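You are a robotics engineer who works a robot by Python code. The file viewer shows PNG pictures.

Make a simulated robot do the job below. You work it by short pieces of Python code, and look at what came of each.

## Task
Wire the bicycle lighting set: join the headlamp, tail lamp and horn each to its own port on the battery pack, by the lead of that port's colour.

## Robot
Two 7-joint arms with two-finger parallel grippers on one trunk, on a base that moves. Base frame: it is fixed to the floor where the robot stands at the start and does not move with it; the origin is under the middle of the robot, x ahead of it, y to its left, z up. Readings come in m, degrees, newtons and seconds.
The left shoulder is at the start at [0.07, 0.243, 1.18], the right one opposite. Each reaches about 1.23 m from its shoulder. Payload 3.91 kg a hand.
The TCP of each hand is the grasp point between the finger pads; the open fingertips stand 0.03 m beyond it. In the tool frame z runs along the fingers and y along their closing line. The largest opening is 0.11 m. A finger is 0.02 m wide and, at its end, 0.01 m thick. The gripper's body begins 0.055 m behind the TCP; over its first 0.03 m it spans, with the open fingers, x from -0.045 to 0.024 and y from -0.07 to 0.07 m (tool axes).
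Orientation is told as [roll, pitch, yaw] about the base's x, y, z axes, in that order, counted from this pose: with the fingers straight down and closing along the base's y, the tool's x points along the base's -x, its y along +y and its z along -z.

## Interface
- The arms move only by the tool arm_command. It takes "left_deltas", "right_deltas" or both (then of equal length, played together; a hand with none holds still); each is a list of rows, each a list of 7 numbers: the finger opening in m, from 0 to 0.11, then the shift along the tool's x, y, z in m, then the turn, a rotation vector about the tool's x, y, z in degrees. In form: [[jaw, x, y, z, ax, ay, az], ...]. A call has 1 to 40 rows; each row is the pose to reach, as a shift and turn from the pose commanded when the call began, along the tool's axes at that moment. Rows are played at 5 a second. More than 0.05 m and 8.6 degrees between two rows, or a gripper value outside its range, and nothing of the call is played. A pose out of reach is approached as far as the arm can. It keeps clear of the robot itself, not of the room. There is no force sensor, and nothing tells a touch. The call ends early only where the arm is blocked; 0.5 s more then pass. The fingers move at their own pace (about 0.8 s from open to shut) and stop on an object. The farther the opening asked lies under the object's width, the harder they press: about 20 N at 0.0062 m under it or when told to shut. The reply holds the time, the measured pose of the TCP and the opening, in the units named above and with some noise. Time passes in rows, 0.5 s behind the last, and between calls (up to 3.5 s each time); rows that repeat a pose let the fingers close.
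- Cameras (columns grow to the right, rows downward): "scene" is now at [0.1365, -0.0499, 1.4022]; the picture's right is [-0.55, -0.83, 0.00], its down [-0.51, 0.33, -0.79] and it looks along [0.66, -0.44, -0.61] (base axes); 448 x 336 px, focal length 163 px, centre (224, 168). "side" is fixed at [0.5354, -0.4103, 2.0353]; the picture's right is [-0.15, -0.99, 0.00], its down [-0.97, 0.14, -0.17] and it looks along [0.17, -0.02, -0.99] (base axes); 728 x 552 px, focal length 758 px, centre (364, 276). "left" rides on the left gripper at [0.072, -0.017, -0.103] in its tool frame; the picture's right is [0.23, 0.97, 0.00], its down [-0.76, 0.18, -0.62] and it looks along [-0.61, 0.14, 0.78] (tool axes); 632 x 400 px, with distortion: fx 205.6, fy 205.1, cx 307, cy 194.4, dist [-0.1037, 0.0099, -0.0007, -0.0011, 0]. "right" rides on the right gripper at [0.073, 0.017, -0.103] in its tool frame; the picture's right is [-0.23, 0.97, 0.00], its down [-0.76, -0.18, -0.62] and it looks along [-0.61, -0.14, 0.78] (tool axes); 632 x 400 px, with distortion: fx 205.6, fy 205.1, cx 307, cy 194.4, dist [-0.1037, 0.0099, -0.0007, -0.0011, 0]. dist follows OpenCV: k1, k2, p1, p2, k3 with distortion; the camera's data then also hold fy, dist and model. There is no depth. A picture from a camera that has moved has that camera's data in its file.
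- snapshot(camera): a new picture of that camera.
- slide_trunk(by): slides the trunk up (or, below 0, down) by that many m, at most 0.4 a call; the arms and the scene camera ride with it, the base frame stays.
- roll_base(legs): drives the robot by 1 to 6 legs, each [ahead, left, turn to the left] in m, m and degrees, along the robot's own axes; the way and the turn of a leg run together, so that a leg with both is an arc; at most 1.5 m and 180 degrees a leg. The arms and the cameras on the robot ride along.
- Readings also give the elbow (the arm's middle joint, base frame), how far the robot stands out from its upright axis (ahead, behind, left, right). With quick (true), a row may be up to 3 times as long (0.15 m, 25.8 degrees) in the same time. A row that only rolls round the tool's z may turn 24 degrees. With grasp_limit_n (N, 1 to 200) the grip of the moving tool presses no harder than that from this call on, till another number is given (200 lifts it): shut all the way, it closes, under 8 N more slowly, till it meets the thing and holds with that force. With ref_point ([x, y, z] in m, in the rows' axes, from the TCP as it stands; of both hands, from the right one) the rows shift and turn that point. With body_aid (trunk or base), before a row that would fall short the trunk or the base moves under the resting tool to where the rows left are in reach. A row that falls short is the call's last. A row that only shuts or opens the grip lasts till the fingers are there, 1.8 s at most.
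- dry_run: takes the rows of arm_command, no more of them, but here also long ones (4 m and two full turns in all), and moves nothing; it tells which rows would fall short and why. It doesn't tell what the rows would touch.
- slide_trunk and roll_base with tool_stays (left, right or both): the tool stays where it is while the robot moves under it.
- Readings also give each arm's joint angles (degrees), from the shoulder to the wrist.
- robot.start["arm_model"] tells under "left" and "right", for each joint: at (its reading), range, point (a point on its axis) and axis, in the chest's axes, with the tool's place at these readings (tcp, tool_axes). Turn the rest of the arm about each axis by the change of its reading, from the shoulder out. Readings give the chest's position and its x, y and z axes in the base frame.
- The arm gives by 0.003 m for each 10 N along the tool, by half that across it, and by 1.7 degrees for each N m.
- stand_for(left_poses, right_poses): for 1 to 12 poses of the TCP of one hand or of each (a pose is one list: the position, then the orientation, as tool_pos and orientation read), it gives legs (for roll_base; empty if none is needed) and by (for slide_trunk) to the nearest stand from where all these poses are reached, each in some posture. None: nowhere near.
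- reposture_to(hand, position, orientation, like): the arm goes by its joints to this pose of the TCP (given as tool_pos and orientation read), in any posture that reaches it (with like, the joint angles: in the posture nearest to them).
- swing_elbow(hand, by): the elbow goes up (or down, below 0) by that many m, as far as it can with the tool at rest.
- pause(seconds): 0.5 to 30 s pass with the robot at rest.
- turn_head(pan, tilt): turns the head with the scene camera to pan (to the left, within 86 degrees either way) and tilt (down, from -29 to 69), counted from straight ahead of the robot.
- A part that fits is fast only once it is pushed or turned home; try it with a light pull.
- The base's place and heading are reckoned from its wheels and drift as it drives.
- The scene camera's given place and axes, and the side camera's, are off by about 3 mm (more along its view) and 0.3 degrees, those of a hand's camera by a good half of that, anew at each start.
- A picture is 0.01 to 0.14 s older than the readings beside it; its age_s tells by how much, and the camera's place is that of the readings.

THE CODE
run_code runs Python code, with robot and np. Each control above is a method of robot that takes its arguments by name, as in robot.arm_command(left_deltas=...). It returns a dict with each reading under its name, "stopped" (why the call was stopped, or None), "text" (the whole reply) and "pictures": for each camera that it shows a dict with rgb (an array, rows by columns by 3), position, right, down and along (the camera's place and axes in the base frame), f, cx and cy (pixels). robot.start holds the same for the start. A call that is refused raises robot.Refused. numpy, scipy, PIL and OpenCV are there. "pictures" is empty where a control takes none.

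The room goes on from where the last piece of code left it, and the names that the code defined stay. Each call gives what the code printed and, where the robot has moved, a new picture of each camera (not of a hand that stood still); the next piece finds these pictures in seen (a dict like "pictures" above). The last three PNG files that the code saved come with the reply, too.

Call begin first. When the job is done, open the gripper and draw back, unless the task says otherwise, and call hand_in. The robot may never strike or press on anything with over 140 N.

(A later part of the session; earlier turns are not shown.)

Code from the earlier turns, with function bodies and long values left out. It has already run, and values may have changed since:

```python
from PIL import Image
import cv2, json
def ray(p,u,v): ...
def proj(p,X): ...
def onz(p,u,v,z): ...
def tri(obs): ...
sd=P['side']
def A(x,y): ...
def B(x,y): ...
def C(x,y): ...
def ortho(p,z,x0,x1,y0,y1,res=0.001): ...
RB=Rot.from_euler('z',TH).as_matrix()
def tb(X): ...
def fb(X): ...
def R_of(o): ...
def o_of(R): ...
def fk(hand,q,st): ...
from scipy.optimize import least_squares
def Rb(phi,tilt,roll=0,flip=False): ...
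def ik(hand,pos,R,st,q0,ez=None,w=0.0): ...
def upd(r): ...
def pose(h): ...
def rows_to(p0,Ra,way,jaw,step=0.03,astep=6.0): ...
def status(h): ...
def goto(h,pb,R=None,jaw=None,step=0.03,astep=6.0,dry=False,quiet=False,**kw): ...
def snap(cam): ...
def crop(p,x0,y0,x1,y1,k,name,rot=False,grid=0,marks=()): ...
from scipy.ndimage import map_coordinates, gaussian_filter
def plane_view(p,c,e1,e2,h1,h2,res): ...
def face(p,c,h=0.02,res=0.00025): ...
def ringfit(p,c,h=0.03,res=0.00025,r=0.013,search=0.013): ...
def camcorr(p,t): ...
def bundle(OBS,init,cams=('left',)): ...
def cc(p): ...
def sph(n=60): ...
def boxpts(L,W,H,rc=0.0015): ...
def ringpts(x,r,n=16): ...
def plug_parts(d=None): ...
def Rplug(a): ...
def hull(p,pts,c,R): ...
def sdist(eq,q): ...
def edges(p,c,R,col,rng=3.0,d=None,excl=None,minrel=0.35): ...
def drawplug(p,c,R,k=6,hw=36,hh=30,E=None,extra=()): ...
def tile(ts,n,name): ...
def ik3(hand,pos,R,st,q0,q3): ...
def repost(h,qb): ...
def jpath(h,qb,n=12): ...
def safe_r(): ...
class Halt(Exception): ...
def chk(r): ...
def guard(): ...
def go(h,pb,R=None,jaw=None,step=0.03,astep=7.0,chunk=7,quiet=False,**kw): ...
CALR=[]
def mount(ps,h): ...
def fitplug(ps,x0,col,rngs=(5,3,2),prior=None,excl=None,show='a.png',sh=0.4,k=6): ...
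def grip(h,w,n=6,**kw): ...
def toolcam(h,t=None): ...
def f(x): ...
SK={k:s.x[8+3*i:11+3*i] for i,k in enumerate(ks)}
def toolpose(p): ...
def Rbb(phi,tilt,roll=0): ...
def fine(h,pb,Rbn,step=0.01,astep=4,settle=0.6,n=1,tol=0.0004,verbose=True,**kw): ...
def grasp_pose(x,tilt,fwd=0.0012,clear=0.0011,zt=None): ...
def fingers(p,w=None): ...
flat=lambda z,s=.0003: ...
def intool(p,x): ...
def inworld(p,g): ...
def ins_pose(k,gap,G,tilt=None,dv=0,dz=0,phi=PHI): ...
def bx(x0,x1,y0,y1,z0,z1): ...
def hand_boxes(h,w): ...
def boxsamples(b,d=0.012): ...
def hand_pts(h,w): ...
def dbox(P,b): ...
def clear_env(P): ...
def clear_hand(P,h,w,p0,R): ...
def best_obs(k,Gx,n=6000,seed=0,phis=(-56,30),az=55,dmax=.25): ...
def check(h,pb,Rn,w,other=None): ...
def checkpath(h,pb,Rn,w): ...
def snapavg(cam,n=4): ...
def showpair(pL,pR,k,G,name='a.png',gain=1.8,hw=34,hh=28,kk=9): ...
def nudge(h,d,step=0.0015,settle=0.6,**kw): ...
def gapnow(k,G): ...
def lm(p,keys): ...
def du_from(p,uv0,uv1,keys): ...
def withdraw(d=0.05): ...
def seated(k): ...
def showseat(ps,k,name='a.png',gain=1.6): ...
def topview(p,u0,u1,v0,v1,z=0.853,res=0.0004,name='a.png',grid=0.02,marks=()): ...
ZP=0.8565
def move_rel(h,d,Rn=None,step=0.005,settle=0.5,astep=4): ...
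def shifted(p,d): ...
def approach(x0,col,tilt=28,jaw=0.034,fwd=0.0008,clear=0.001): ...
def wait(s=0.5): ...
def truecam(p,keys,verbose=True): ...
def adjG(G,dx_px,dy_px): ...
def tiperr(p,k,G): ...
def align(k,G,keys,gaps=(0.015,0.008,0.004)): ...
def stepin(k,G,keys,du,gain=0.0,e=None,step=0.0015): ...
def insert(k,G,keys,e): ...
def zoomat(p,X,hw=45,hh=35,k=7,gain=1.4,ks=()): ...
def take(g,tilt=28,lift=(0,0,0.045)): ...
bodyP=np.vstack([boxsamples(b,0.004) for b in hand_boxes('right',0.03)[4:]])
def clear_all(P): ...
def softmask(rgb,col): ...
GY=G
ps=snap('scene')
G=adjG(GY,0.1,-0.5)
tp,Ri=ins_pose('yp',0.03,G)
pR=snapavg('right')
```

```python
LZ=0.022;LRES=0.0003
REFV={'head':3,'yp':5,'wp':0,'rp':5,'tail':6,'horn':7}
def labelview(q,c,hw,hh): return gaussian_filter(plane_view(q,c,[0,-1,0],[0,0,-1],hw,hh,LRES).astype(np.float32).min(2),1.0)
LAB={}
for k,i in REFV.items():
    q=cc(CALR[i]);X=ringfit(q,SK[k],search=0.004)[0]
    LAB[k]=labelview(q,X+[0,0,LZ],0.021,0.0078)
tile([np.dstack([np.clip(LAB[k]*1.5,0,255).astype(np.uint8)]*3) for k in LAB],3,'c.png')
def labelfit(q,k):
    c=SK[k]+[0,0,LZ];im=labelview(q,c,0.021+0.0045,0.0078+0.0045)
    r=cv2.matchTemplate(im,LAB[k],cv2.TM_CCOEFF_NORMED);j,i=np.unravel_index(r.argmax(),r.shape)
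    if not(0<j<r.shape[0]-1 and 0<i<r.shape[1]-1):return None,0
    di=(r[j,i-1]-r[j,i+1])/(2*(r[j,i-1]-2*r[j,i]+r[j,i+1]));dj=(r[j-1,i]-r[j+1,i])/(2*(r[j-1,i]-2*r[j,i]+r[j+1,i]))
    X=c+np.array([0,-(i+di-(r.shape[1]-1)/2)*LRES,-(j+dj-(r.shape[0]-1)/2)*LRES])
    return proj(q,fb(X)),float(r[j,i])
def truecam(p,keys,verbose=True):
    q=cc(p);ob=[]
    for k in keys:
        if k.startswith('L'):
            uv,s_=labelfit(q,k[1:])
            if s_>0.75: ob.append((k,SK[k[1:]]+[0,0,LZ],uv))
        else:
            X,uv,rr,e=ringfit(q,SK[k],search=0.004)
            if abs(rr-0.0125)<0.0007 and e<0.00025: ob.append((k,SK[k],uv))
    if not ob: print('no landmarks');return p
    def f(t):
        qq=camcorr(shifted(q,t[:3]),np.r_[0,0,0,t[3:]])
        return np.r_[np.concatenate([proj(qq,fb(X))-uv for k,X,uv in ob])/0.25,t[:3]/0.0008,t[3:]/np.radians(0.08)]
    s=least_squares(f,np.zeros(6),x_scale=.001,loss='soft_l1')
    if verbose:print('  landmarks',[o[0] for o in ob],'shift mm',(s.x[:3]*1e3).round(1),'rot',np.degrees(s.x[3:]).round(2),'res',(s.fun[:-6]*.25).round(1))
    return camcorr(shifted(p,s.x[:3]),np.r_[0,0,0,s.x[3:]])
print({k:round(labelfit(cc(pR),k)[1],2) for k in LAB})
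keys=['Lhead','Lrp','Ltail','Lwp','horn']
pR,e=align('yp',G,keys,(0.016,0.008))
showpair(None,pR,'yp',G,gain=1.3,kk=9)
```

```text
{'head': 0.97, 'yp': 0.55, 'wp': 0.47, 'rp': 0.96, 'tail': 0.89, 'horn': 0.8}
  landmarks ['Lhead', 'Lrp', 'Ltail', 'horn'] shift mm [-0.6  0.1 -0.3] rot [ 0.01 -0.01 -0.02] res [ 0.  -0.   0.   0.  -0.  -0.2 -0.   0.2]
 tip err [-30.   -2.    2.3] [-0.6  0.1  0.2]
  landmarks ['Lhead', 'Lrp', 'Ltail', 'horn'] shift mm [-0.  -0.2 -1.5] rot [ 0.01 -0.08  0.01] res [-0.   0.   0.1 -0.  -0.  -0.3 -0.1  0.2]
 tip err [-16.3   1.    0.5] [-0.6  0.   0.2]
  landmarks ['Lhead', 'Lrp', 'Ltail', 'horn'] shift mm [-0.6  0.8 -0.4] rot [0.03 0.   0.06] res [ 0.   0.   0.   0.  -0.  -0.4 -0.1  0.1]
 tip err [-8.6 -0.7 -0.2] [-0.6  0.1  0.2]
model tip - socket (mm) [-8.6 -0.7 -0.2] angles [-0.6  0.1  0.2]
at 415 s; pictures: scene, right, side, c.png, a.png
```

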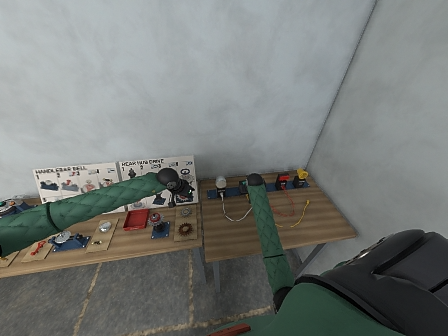

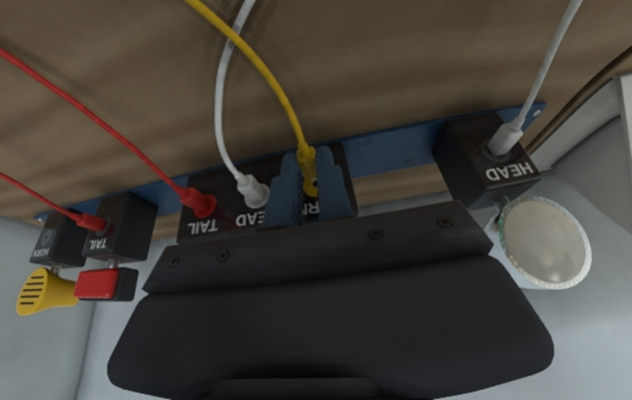

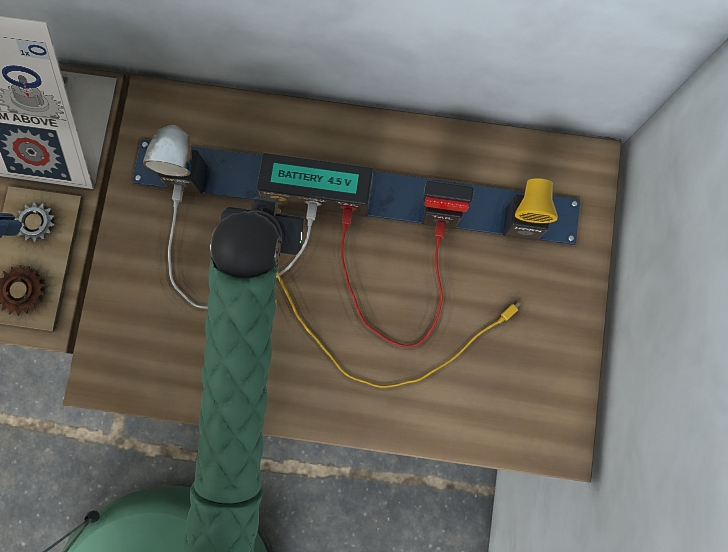

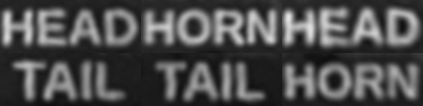

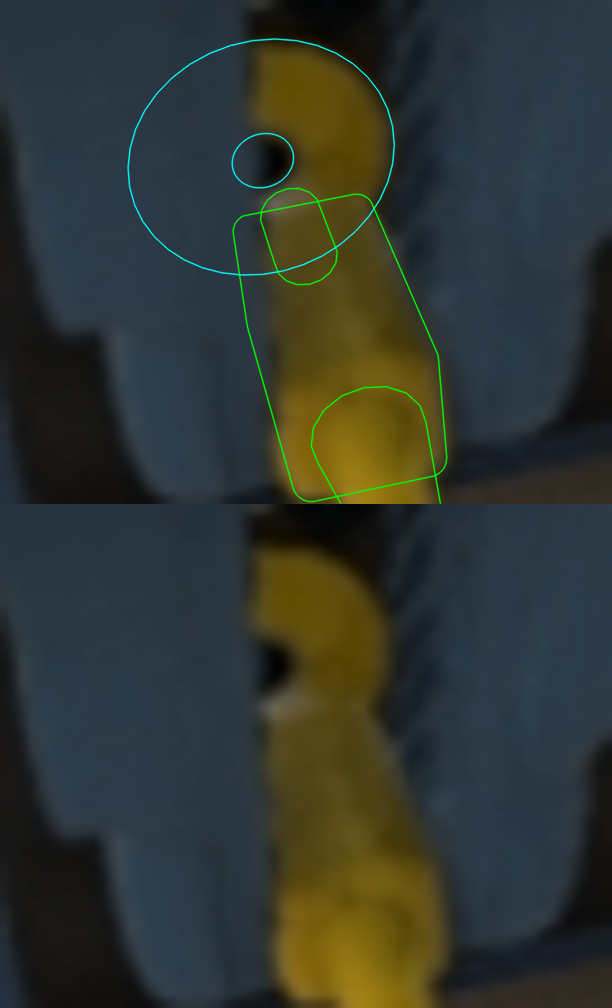

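```python
keys=['Lhead','Lrp','Ltail']
pR,e=insert('yp',G,keys,e)
showpair(None,pR,'yp',G,gain=1.5,kk=8)
```

```text
asked [4.1 0.5 0.1] -> tip [-4.6 -0.5  0.2] [-0.5  0.1  0.2] jaw 0.0118
asked [ 2.6  0.3 -0.1] -> tip [-1.5  0.2 -0.2] [-0.6  0.1  0.2] jaw 0.0118
asked [ 4.5 -0.1  0.1] -> tip [ 2.   0.1 -0. ] [-0.6  0.2  0.2] jaw 0.0118
asked [4. 0. 0.] -> tip [3.6 0.1 0. ] [-0.5  0.4  0.2] jaw 0.0118
HELD UP
model tip - socket (mm) [3.6 0.1 0. ] angles [-0.5  0.4  0.2]
at 420 s; pictures: scene, right, side, a.png
```

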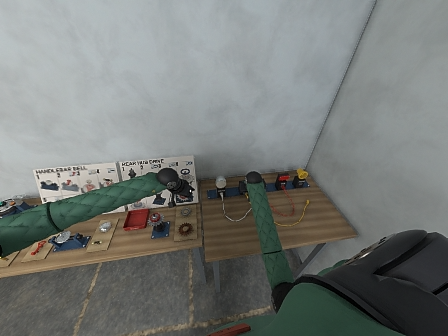

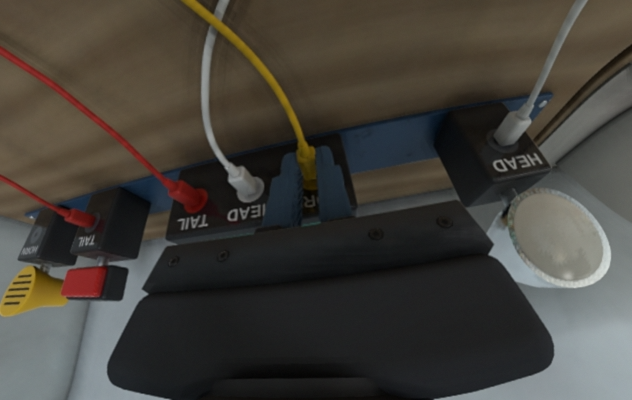

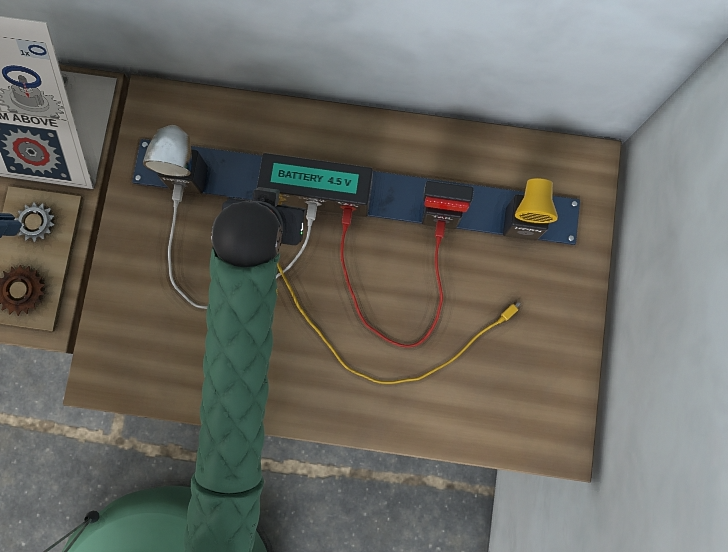

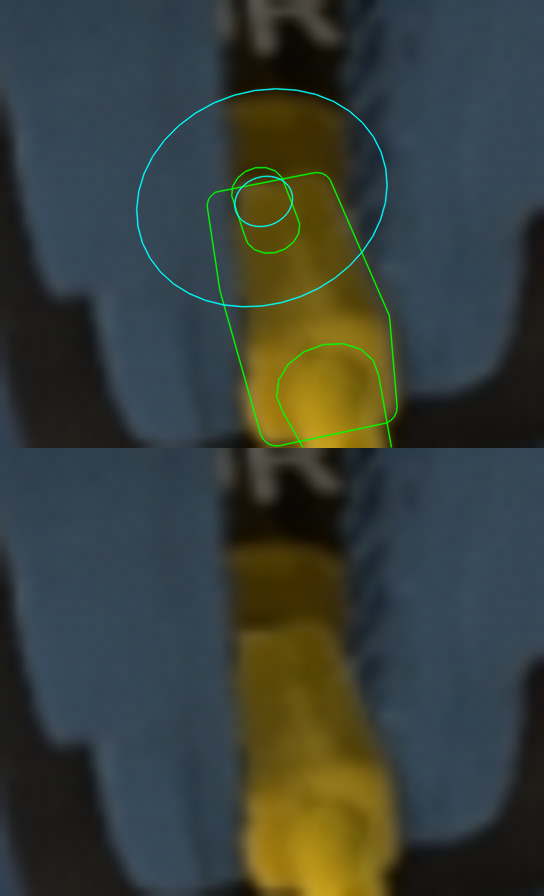

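```python
def finish(k,G,keys,e,cmd):
    while e[0]<0.0084 and cmd<0.0155:
        p,e=stepin(k,G,keys,0.003);cmd+=0.003
    if e[0]<0.008: print('NOT HOME');return p,e
    home=e[0]
    for tgt in (max(cmd,home+0.005),home+0.001,home-0.0027,home+0.0025,home+0.0003):
        if abs(tgt-cmd)>0.0004: p,e=stepin(k,G,keys,tgt-cmd);cmd=tgt
    return p,e
pR,e=finish('yp',G,keys,e,0.007)
showpair(None,pR,'yp',G,gain=1.5,kk=8)
```

```text
asked [3. 0. 0.] -> tip [7.6 0.1 0. ] [-0.7  0.5  0.1] jaw 0.0118
asked [3. 0. 0.] -> tip [ 8.2 -0.1  0. ] [-0.6  0.6  0.1] jaw 0.0118
asked [3. 0. 0.] -> tip [ 9.7 -0.2 -0.5] [-0.6  1.1  0.1] jaw 0.0118
asked [-5.3  0.   0. ] -> tip [ 9.7  0.1 -0.4] [-0.6  0.5  0.1] jaw 0.0118
asked [-3.7  0.   0. ] -> tip [ 9.6 -0.  -0.4] [-0.5 -0.1  0.2] jaw 0.0118
asked [5.2 0.  0. ] -> tip [ 9.6  0.  -0.4] [-0.7  0.4  0.1] jaw 0.0118
asked [-2.2  0.   0. ] -> tip [ 9.6  0.  -0.4] [-0.6  0.1  0.2] jaw 0.0118
model tip - socket (mm) [ 9.6  0.  -0.4] angles [-0.6  0.1  0.2]
at 429 s; pictures: scene, right, side, a.png
```

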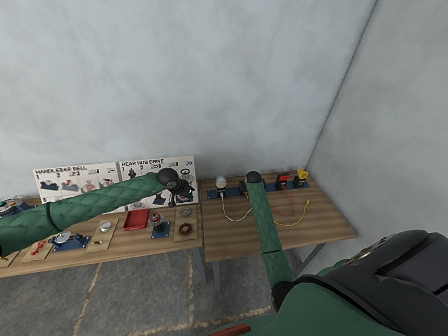

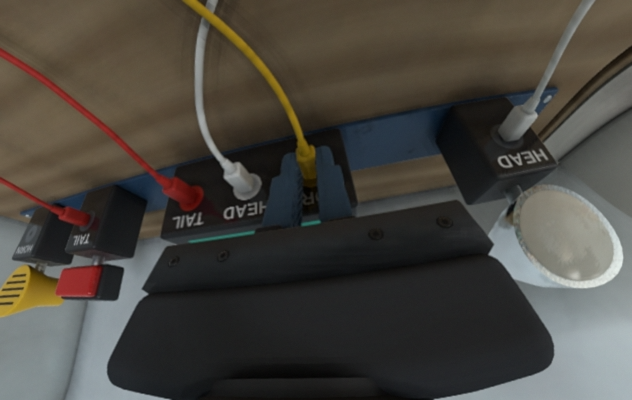

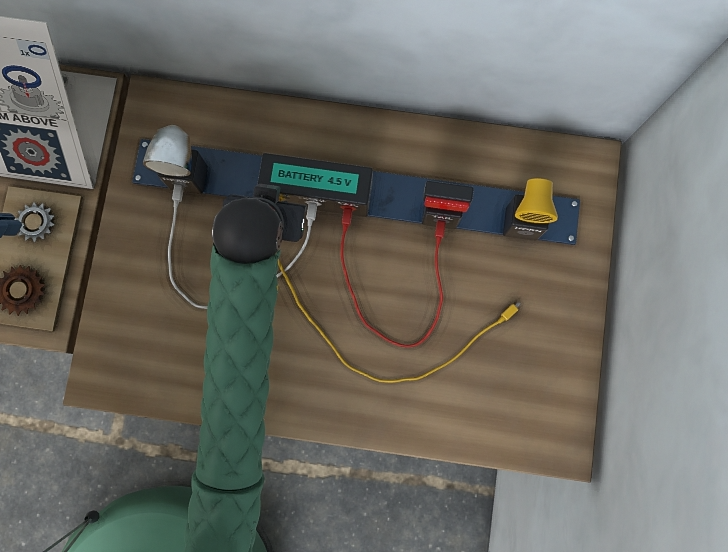

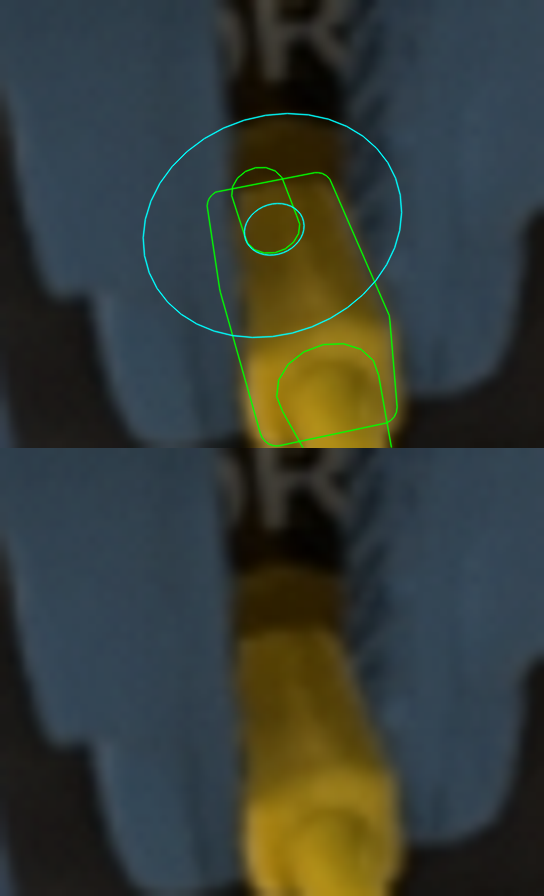

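```python
grip('right',0.03,5);withdraw(0.05)
pS=truecam(snapavg('right'),keys);showseat([pS],'yp',gain=1.4)
xs=tb(onz(sd,509,312,0.858))+[0.002,-0.004,0];print(xs)
go('right',[0.82,-0.25,0.99],Rb(-20,26),jaw=0.034)
go('right',[xs[0]-0.03,xs[1]+0.0,0.945],Rb(-10,26))
wait(0.5);pr0=snapavg('right',2)
go('right',[xs[0]-0.02,xs[1]+0.015,0.94],Rb(-42,27))
wait(0.5);pr1=snapavg('right',2)
YL=fitplug([cc(pr0),cc(pr1)],[xs[0],xs[1],ZP,-42,0,0],'yellow',rngs=(7,5,3,2),prior=lambda y:np.r_[(y[2]-ZP)/.002,y[4:6]/15],show='b.png')
```

```text
right jaw 0.0301
  landmarks ['Lhead', 'Lrp', 'Ltail'] shift mm [-0.4 -0.7 -0.2] rot [ 0.01 -0.06  0.  ] res [-0.  -0.   0.   0.1 -0.1 -0.1]
[ 0.8087 -0.4502  0.858 ]
right bench [ 0.8192 -0.2515  0.9909] rpy_b [ -0.1 -26.  -19.6] jaw 0.0343 q [0.2, 9.1, 32.0, 116.5, 5.5, -95.0, 6.9] elbow [ 0.29 -0.13  0.94]
right bench [ 0.7786 -0.4494  0.9439] rpy_b [  0.  -26.  -10.4] jaw 0.0343 q [-7.2, 18.6, 46.3, 104.4, 25.2, -85.9, -11.6] elbow [ 0.26 -0.24  0.97]
right bench [ 0.7881 -0.4349  0.9418] rpy_b [  0.1 -26.9 -41.7] jaw 0.0343 q [0.3, 11.5, 46.2, 105.7, 2.3, -87.6, 13.2] elbow [ 0.3  -0.16  0.95]
plug [  0.8056  -0.4498   0.8587 -40.1061   1.7168  -0.1335] grow -0.06 shifts [-0.2 -0.1  0.2 -0. ] rms 0.16 [50, 51]
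at 439 s; pictures: scene, right, side, a.png, b.png
```

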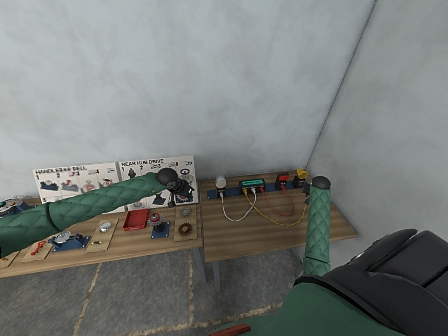

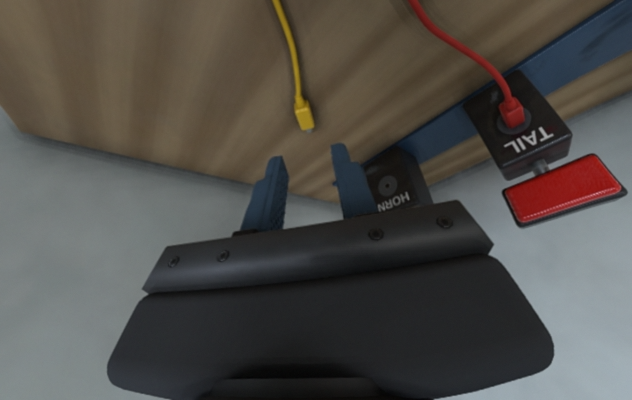

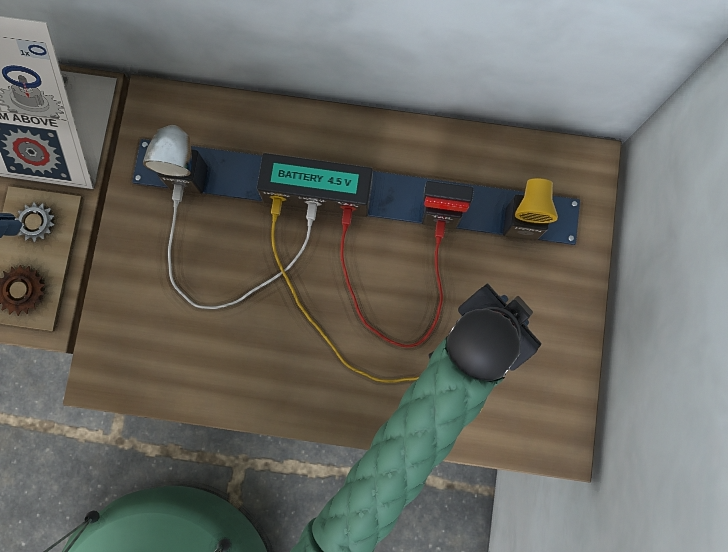

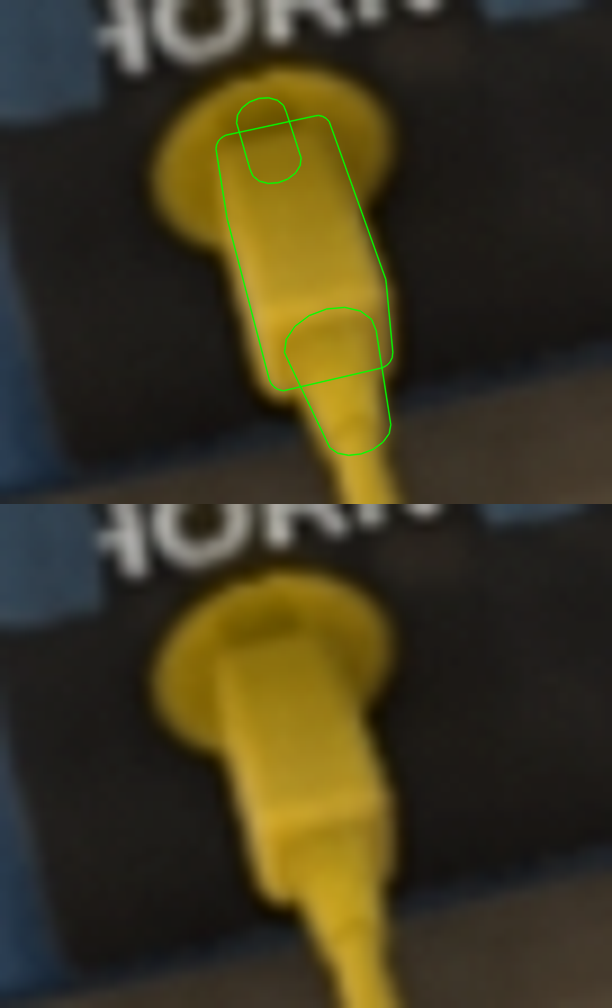

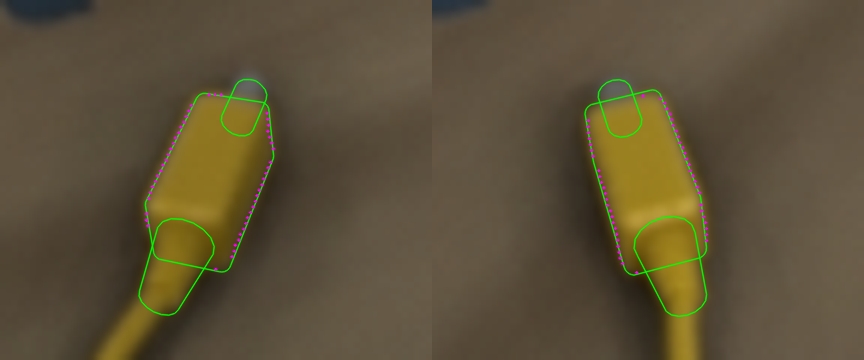

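```python
YL=fitplug([cc(pr0),cc(pr1)],YL,'yellow',rngs=(3,2),prior=flat(ZP,.0005),show=None)
pD,x,g=approach(YL,'yellow')
Image.fromarray(drawplug(cc(pD),x[:3],Rplug(x[3:]),k=6,hw=55,hh=45,extra=fingers(pD))).save('a.png')
if np.linalg.norm(g[0]-[0,0,0.0295])<0.002: G=take(g)
```

```text
plug [  0.8068  -0.4505   0.8569 -40.2168   0.5002  -0.0867] grow 0.05 shifts [-0.6 -0.2  0.8 -0. ] rms 0.19 [51, 51]
clearance (np.float64(0.001), 'table', np.float64(0.543)) fingers aside: (np.float64(0.06577822255248722), 'table')
plug [  0.8069  -0.4499   0.8565 -40.8286   0.289    0.1553] grow 0.13 shifts [-0.  0.] rms 0.16 [57]
plug [  0.8074  -0.4508   0.8565 -40.4743  -0.1513  -0.2336] grow 0.21 shifts [-0. -0.] rms 0.29 [56]
plug [  0.8076  -0.4511   0.8565 -40.5652   0.0127   0.7432] grow 0.14 shifts [-0. -0.] rms 0.29 [54]
plug [  0.8069  -0.4495   0.8565 -40.6487   0.1985   0.2733] grow 0.14 shifts [-0. -0.] rms 0.17 [57]
plug [  0.8067  -0.449    0.8565 -40.3796  -0.0443   0.8524] grow 0.14 shifts [-0. -0.] rms 0.20 [57]
readings spread mm [[-0.2, 0.3, 0.0], [0.4, -1.1, -0.9], [-0.5, -0.0, -0.6], [0.4, 0.5, -0.0], [0.1, -0.5, 0.6]]
plug in tool [0.001  0.0001 0.0294]
right jaw 0.0163
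right jaw 0.0119
jaw 0.0119
at 451 s; pictures: scene, right, side, a.png, b.png
```

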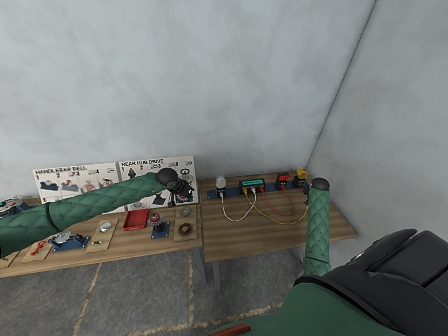

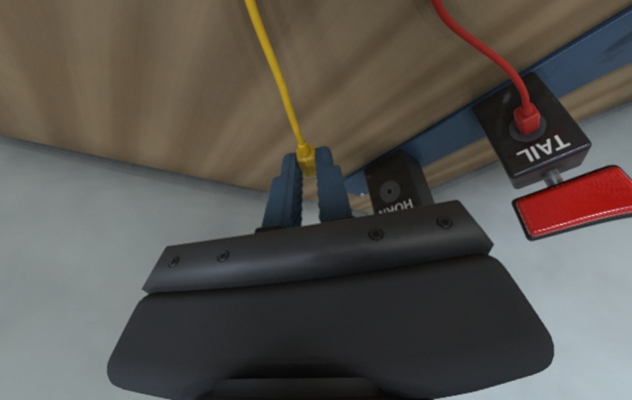

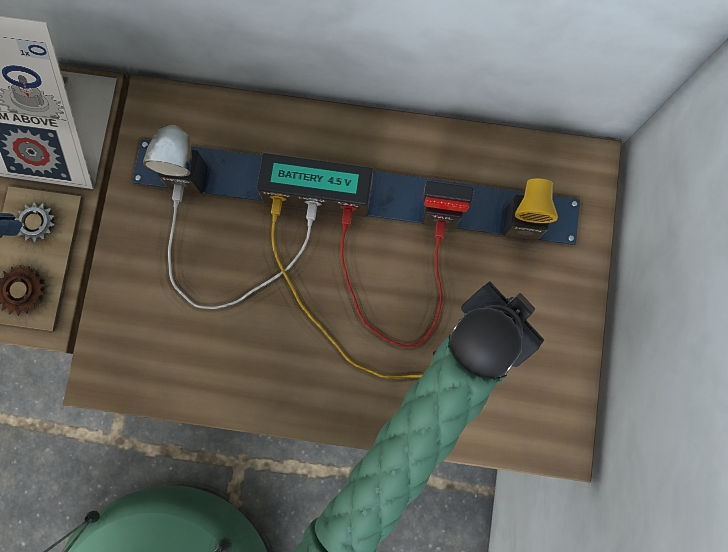

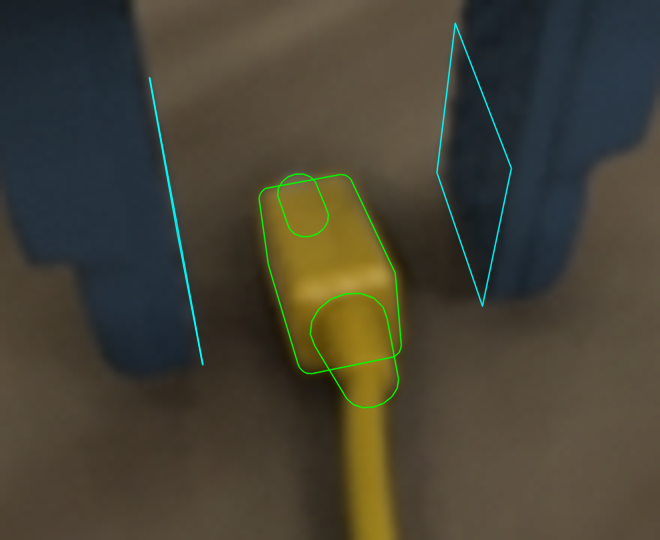

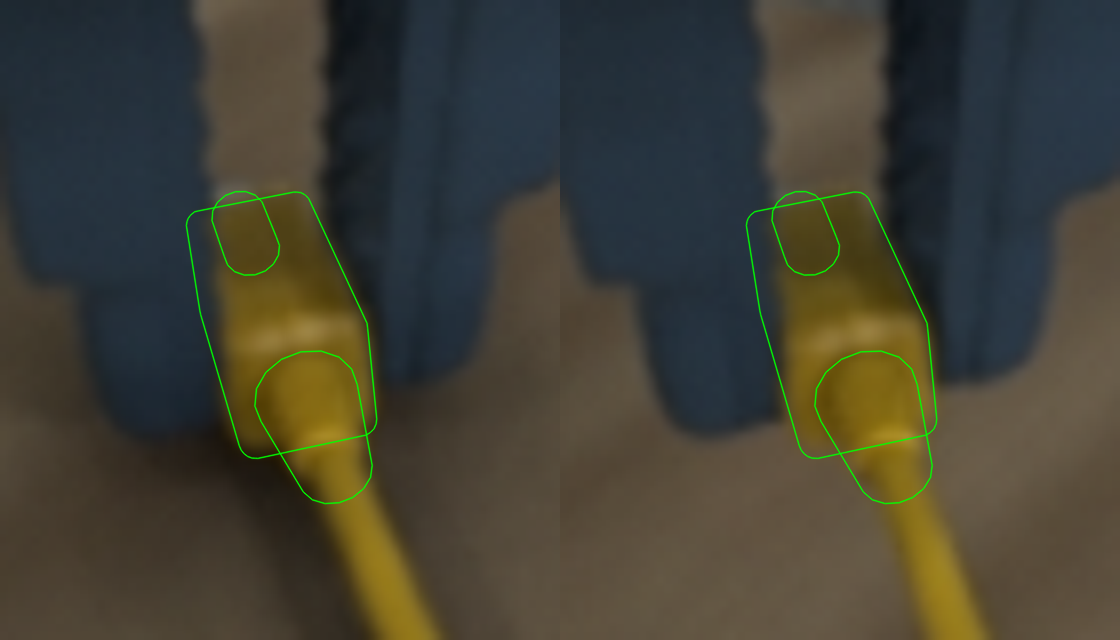

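```python
G=adjG(G,0.0,-0.7)
tp,Ri=ins_pose('horn',0.03,G)
print(check('right',*ins_pose('horn',-0.009,G),0.03),clear_all(bodyP@Ri.T+ins_pose('horn',-0.009,G)[0]))
go('right',tp+[0,0,0.001],RB@Ri,step=0.01,astep=4)
wait(0.7)
keys=['Ltail','Lrp','Lwp']
pR,e=align('horn',G,keys,(0.016,0.008))
showpair(None,pR,'horn',G,gain=2.5,kk=9)
```

```text
(np.float64(0.002), 'hornbase', np.float64(0.635)) [('horn', 0.007), ('horn2', 0.047), ('tail', 0.048), ('hornbase', 0.059)]
right bench [ 0.8586 -0.4521  0.9297] rpy_b [ -0.1 -27.9  -0.2] jaw 0.0119 q [-2.3, 24.0, 41.1, 94.3, 29.9, -80.9, -19.5] elbow [ 0.31 -0.27  0.99]
  landmarks ['Ltail', 'Lrp'] shift mm [-0.1  1.2  0.3] rot [0.   0.02 0.04] res [ 0.1 -0.1 -0.   0.1]
 tip err [-29.6   0.8   3.9] [-0.2  0.  -0.1]
  landmarks ['Ltail', 'Lrp'] shift mm [-0.2  0.   0.3] rot [0.   0.02 0.03] res [-0.  -0.1  0.1  0.1]
 tip err [-17.2  -0.6   1.1] [-0.3  0.2 -0.1]
  landmarks ['Ltail'] shift mm [-0.2  0.5  0.3] rot [-0.    0.02  0.  ] res [0. 0.]
 tip err [-7.3  1.3 -0.8] [-0.3  0.1 -0. ]
model tip - socket (mm) [-7.3  1.3 -0.8] angles [-0.3  0.1 -0. ]
at 458 s; pictures: scene, right, side, a.png
```

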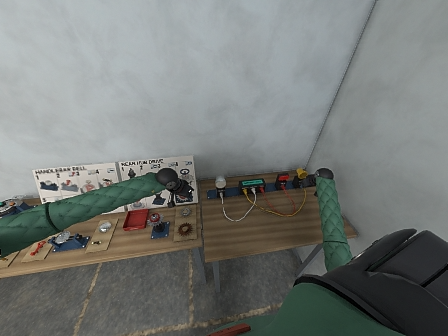

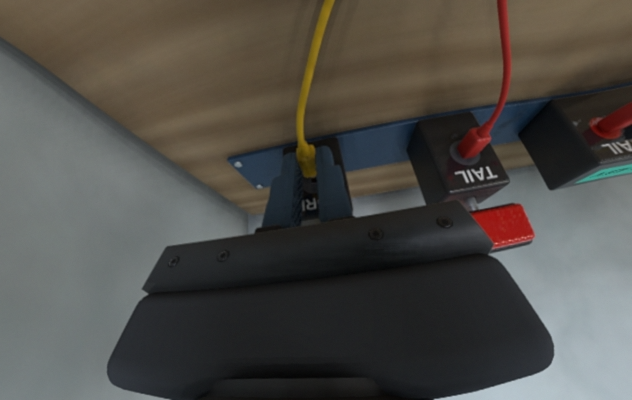

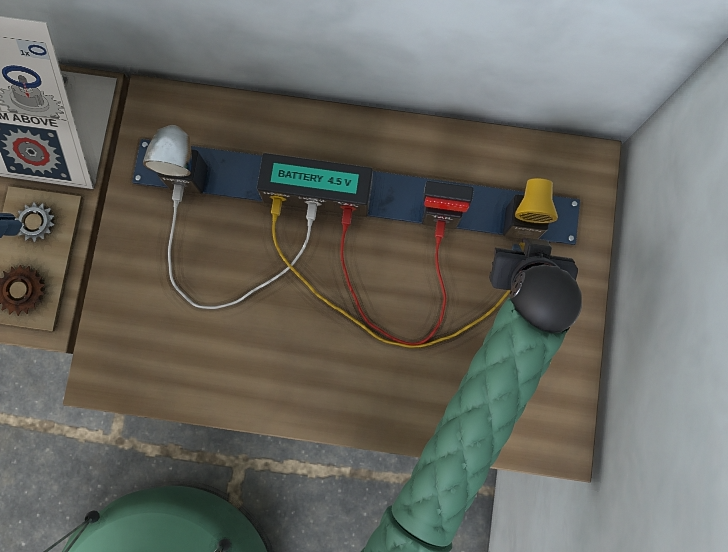

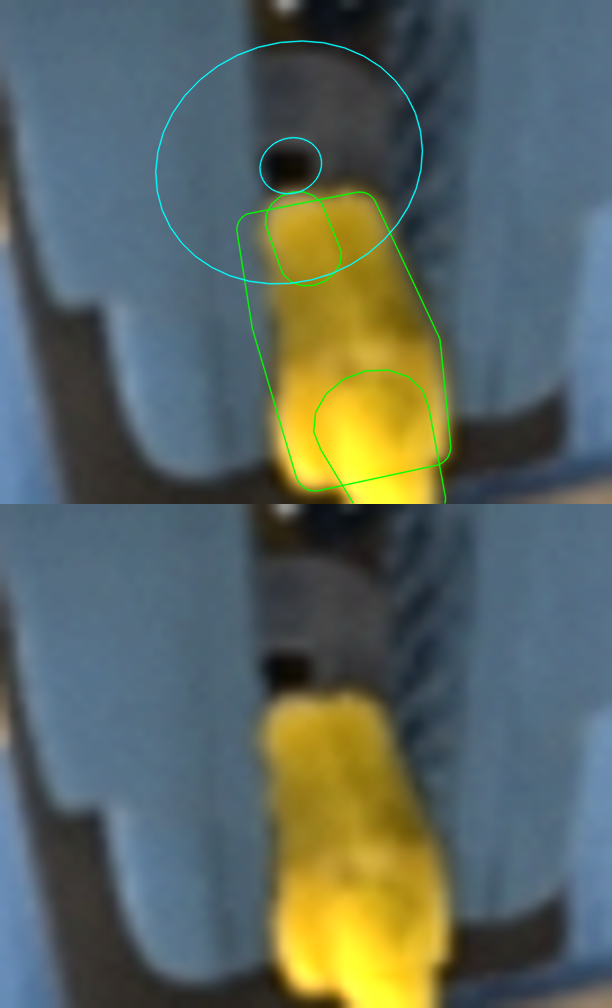

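```python
keys=['Ltail'];k='horn'
p,e=stepin(k,G,keys,-0.0045-e[0],0.7,e)
p,e=stepin(k,G,keys,-0.002-e[0],0.6,e)
for i in range(3):
    if np.abs(e[1:]).max()<=0.0008:break
    p,e=stepin(k,G,keys,0.0,0.6,e)
p,e=stepin(k,G,keys,0.003-e[0],0.4,e)
if e[0]>0.0013:
    for du in (0.003,0.003,0.003,0.002,0.002):
        p,e=stepin(k,G,keys,du)
showpair(None,p,'horn',G,gain=2.5,kk=8)
```

```text
asked [ 2.8 -0.9  0.6] -> tip [-5.7  0.7  0.1] [-0.2  0.1 -0.1] jaw 0.0119
asked [ 3.7 -0.4 -0.1] -> tip [-4.  -1.2 -0.3] [-0.4  0.1 -0.1] jaw 0.0119
asked [0.  0.7 0.2] -> tip [-3.1 -0.5 -0.6] [-0.3  0.1 -0.1] jaw 0.0119
asked [6.1 0.2 0.3] -> tip [ 2.5  0.5 -0.4] [-0.4  0.3 -0.1] jaw 0.0119
asked [3. 0. 0.] -> tip [ 3.8  0.3 -0.3] [-0.3  0.7 -0.1] jaw 0.0119
asked [3. 0. 0.] -> tip [ 8.2  0.3 -0.3] [-0.3  0.7 -0.1] jaw 0.0119
asked [3. 0. 0.] -> tip [ 8.6  0.  -0.3] [-0.3  0.7 -0.1] jaw 0.0119
asked [2. 0. 0.] -> tip [ 9.5  0.6 -0.7] [-0.3  0.9 -0.1] jaw 0.0119
asked [2. 0. 0.] -> tip [11.9  0.6 -1.2] [-0.2  1.1 -0.1] jaw 0.0119
model tip - socket (mm) [11.9  0.6 -1.2] angles [-0.2  1.1 -0.1]
at 470 s; pictures: scene, right, side, a.png
```

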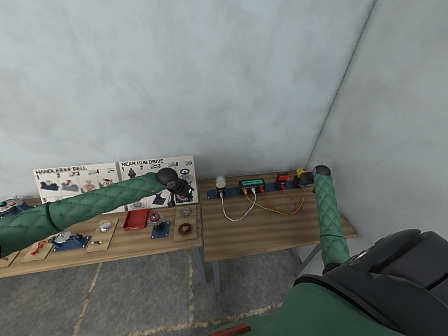

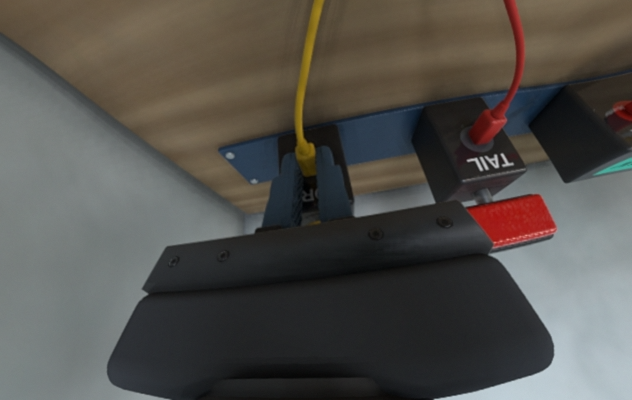

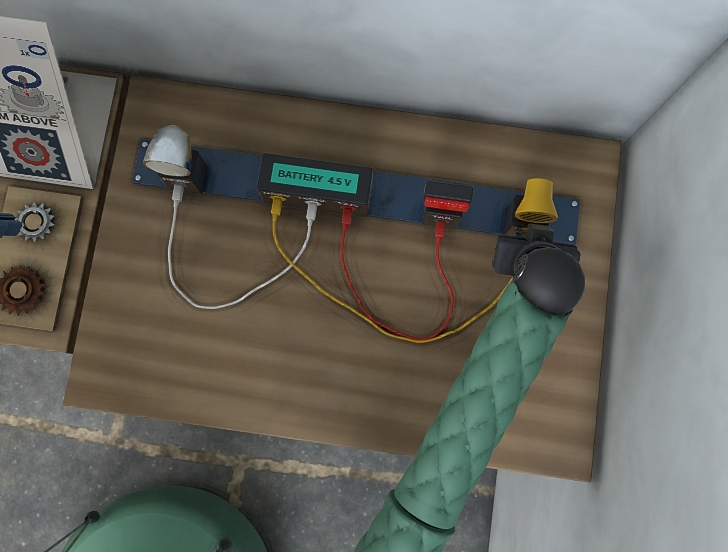

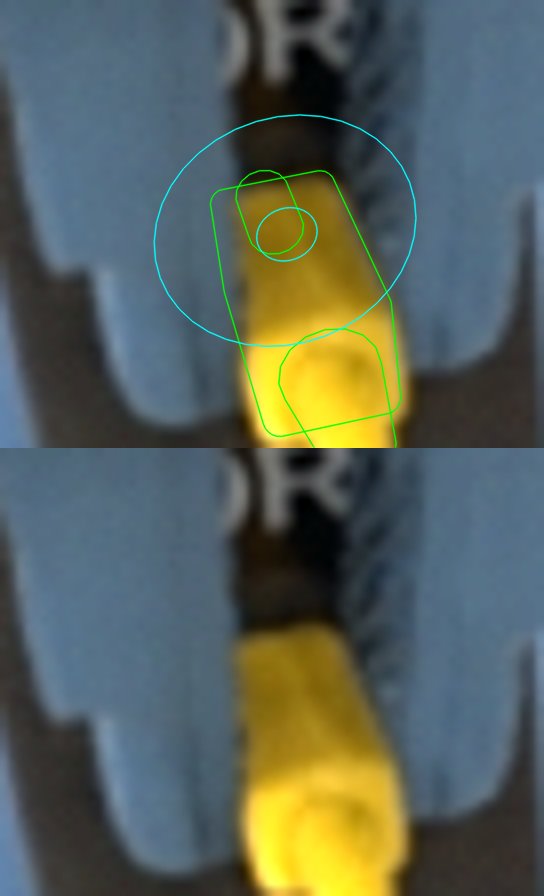

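```python
for du in (-0.0035,-0.0033,0.0045,-0.0018):
    p,e=stepin(k,G,keys,du)
showpair(None,p,'horn',G,gain=2.5,kk=6,name='b.png')
grip('right',0.03,5);withdraw(0.05)
pS=truecam(snapavg('right'),['Ltail','Lhorn']);showseat([pS],'horn',gain=1.6)
```

```text
asked [-3.5  0.   0. ] -> tip [11.2  0.1 -0.9] [-0.3  0.8 -0.2] jaw 0.0119
asked [-3.3  0.   0. ] -> tip [10.5 -0.4 -0.4] [-0.3  0.3 -0.2] jaw 0.0119
asked [4.5 0.  0. ] -> tip [12.   0.9 -1.4] [-0.3  1.  -0.1] jaw 0.0119
asked [-1.8  0.   0. ] -> tip [12.   0.9 -1.4] [-0.3  0.9 -0.1] jaw 0.0119
model tip - socket (mm) [12.   0.9 -1.4] angles [-0.3  0.9 -0.1]
right jaw 0.0296
  landmarks ['Ltail', 'Lhorn'] shift mm [ 0.1 -1.6  0.3] rot [-0.02 -0.02 -0.02] res [-0.  -0.  -0.1  0.1]
at 478 s; pictures: scene, right, side, b.png, a.png
```

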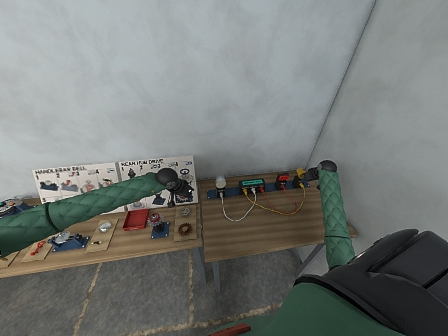

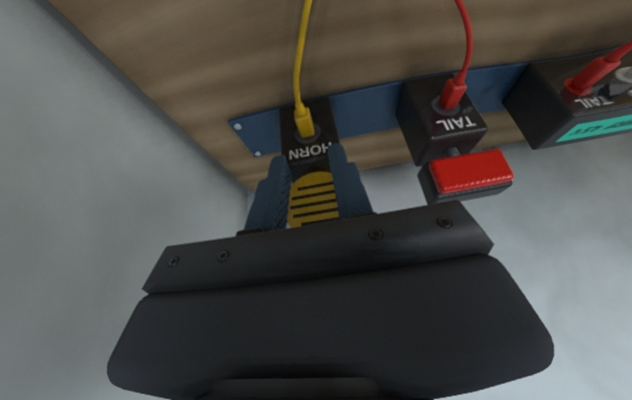

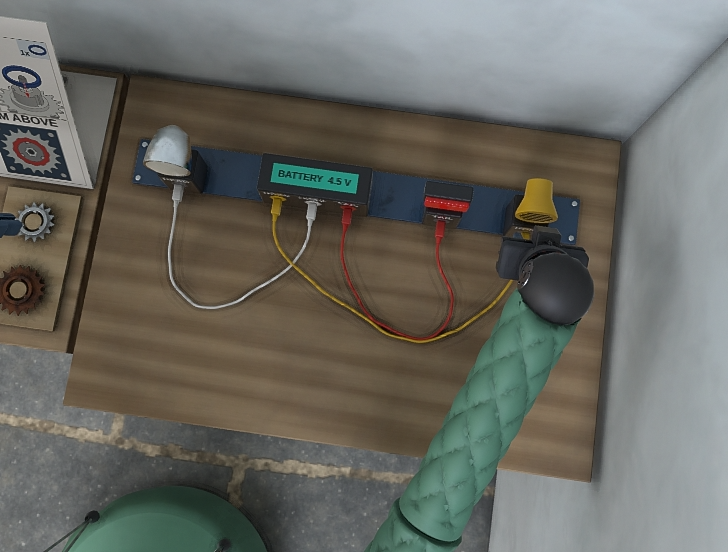

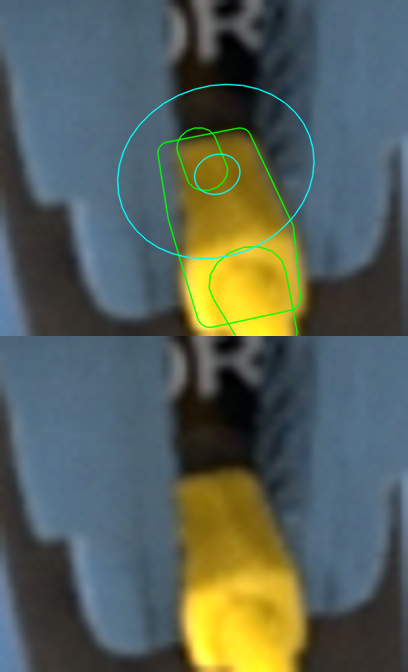

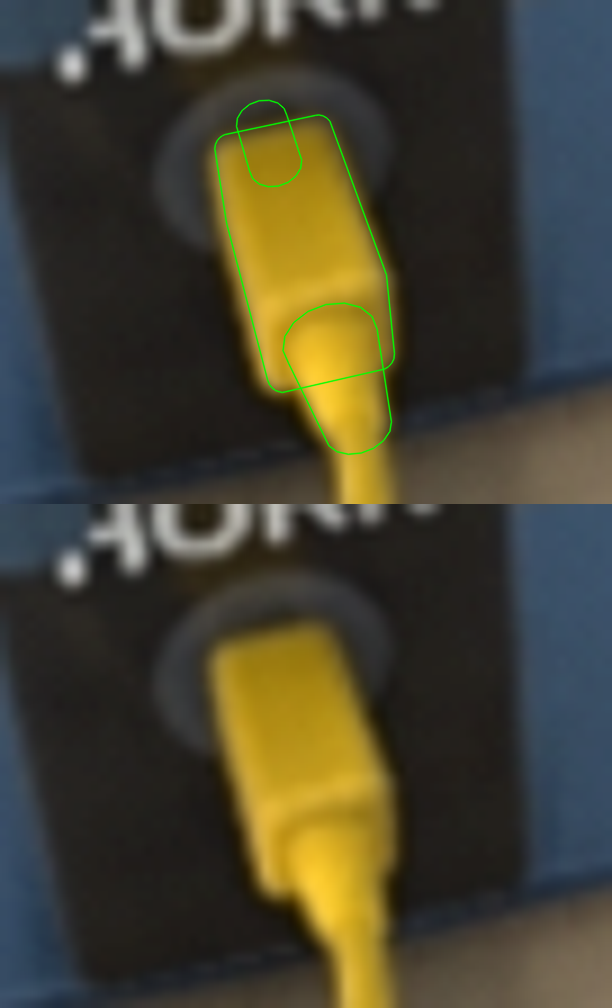

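```python
go('right',[0.84,-0.42,1.06],Rb(0,20),jaw=0.01)
INS=[]
for pb,tl in [([0.985,-0.41,1.05],8),([0.985,-0.265,1.05],8),([0.99,-0.14,1.0],6),([0.985,-0.03,1.0],6)]:
    c=checkpath('right',pb,Rbb(0,tl),0.01);print(c)
    if c[0][0]<0.012: print('skip');continue
    go('right',pb,Rb(0,tl),step=0.02);wait(0.7);p=snapavg('right',5);INS.append(p);print(tb(p['position']))
tile([p['rgb'][::-1,::-1][200:] for p in INS],1,'a.png')
```

```text
right bench [ 0.8357 -0.4235  1.0618] rpy_b [  0.3 -19.9   0.3] jaw 0.0101 q [-0.3, 28.9, 40.9, 105.4, 31.2, -102.6, -12.3] elbow [ 0.34 -0.3   1.01]
((np.float64(0.013), 'horn'), np.float64(0.599))
right bench [ 0.9887 -0.4074  1.0508] rpy_b [-0.3 -7.9 -0.6] jaw 0.0101 q [18.7, 36.3, 23.5, 82.0, 26.1, -105.5, -9.1] elbow [ 0.49 -0.31  1.07]
[ 0.9026 -0.3906  1.1422]
((np.float64(0.024), 'horn2'), np.float64(0.463))
right bench [ 0.9843 -0.2658  1.0501] rpy_b [ 0.1 -7.9  0.1] jaw 0.0101 q [19.2, 28.7, 18.1, 91.5, 22.2, -109.9, -1.0] elbow [ 0.49 -0.24  1.04]
[ 0.8971 -0.2516  1.144 ]
((np.float64(0.03), 'tail'), np.float64(0.343))
right bench [ 0.9904 -0.1391  1.0008] rpy_b [ 0.4 -6.   0.3] jaw 0.0101 q [20.4, 21.7, 10.6, 91.6, 17.5, -108.9, 5.4] elbow [ 0.49 -0.18  1.02]
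[ 0.9064 -0.1238  1.097 ]
((np.float64(0.035), 'batt'), np.float64(0.238))
right bench [ 0.9851 -0.0298  0.9972] rpy_b [-0.2 -6.  -0.2] jaw 0.0101 q [22.3, 15.6, 5.0, 93.1, 12.5, -110.2, 11.1] elbow [ 0.5  -0.11  1.  ]
[ 0.9028 -0.0139  1.0941]
at 490 s; pictures: scene, right, side, a.png
```

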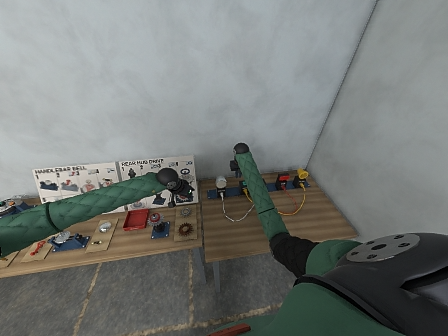

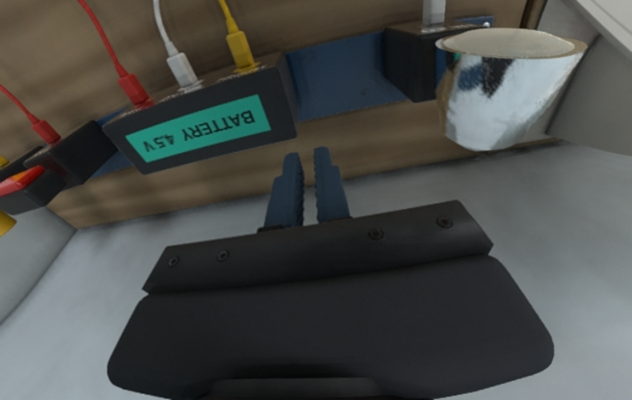

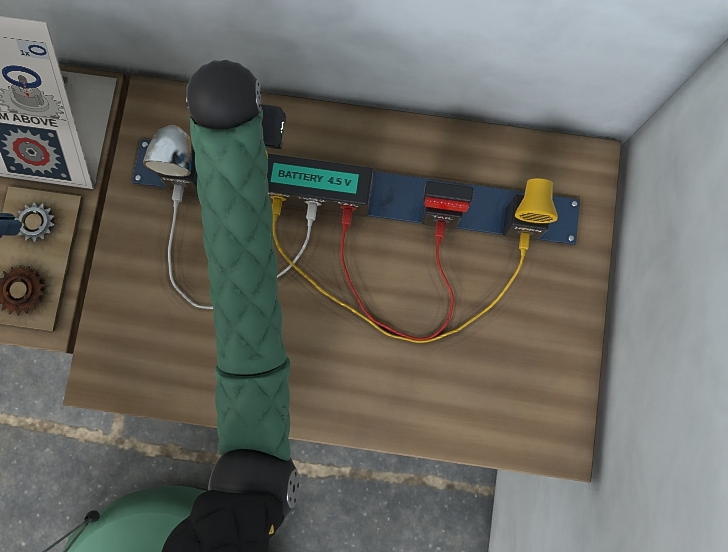

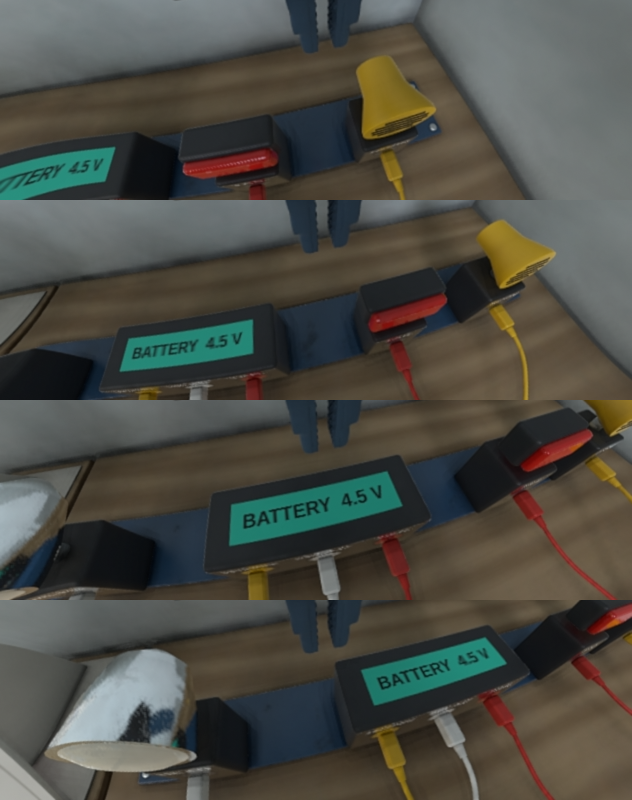

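```python
sel=[(3,'head','white'),(3,'yp','yellow'),(3,'wp','white'),(2,'rp','red'),(1,'tail','red'),(0,'horn','yellow')]
tile([zoomat(INS[i],seated(k)[:3],hw=26,hh=24,k=8,gain=1.6) for i,k,c in sel],3,'a.png')
ts=[]
for i,k,c in sel:
    # view from above, on the plane through the plug's axis
    a=plane_view(cc(INS[i]),SK[k]+[-0.014,0,0],[0,-1,0],[-1,0,0],0.022,0.026,0.000125).astype(float)*1.6
    a=np.clip(a,0,255).astype(np.uint8).copy()
    for du in (0,-0.0253): r_=int(round((0.012-du)/0.000125));cv2.line(a,(0,r_),(90,r_),(0,255,0),1);cv2.line(a,(262,r_),(352,r_),(0,255,0),1)
    ts.append(a)
tile(ts,3,'b.png')
```

```text
at 490 s; pictures: a.png, b.png
```

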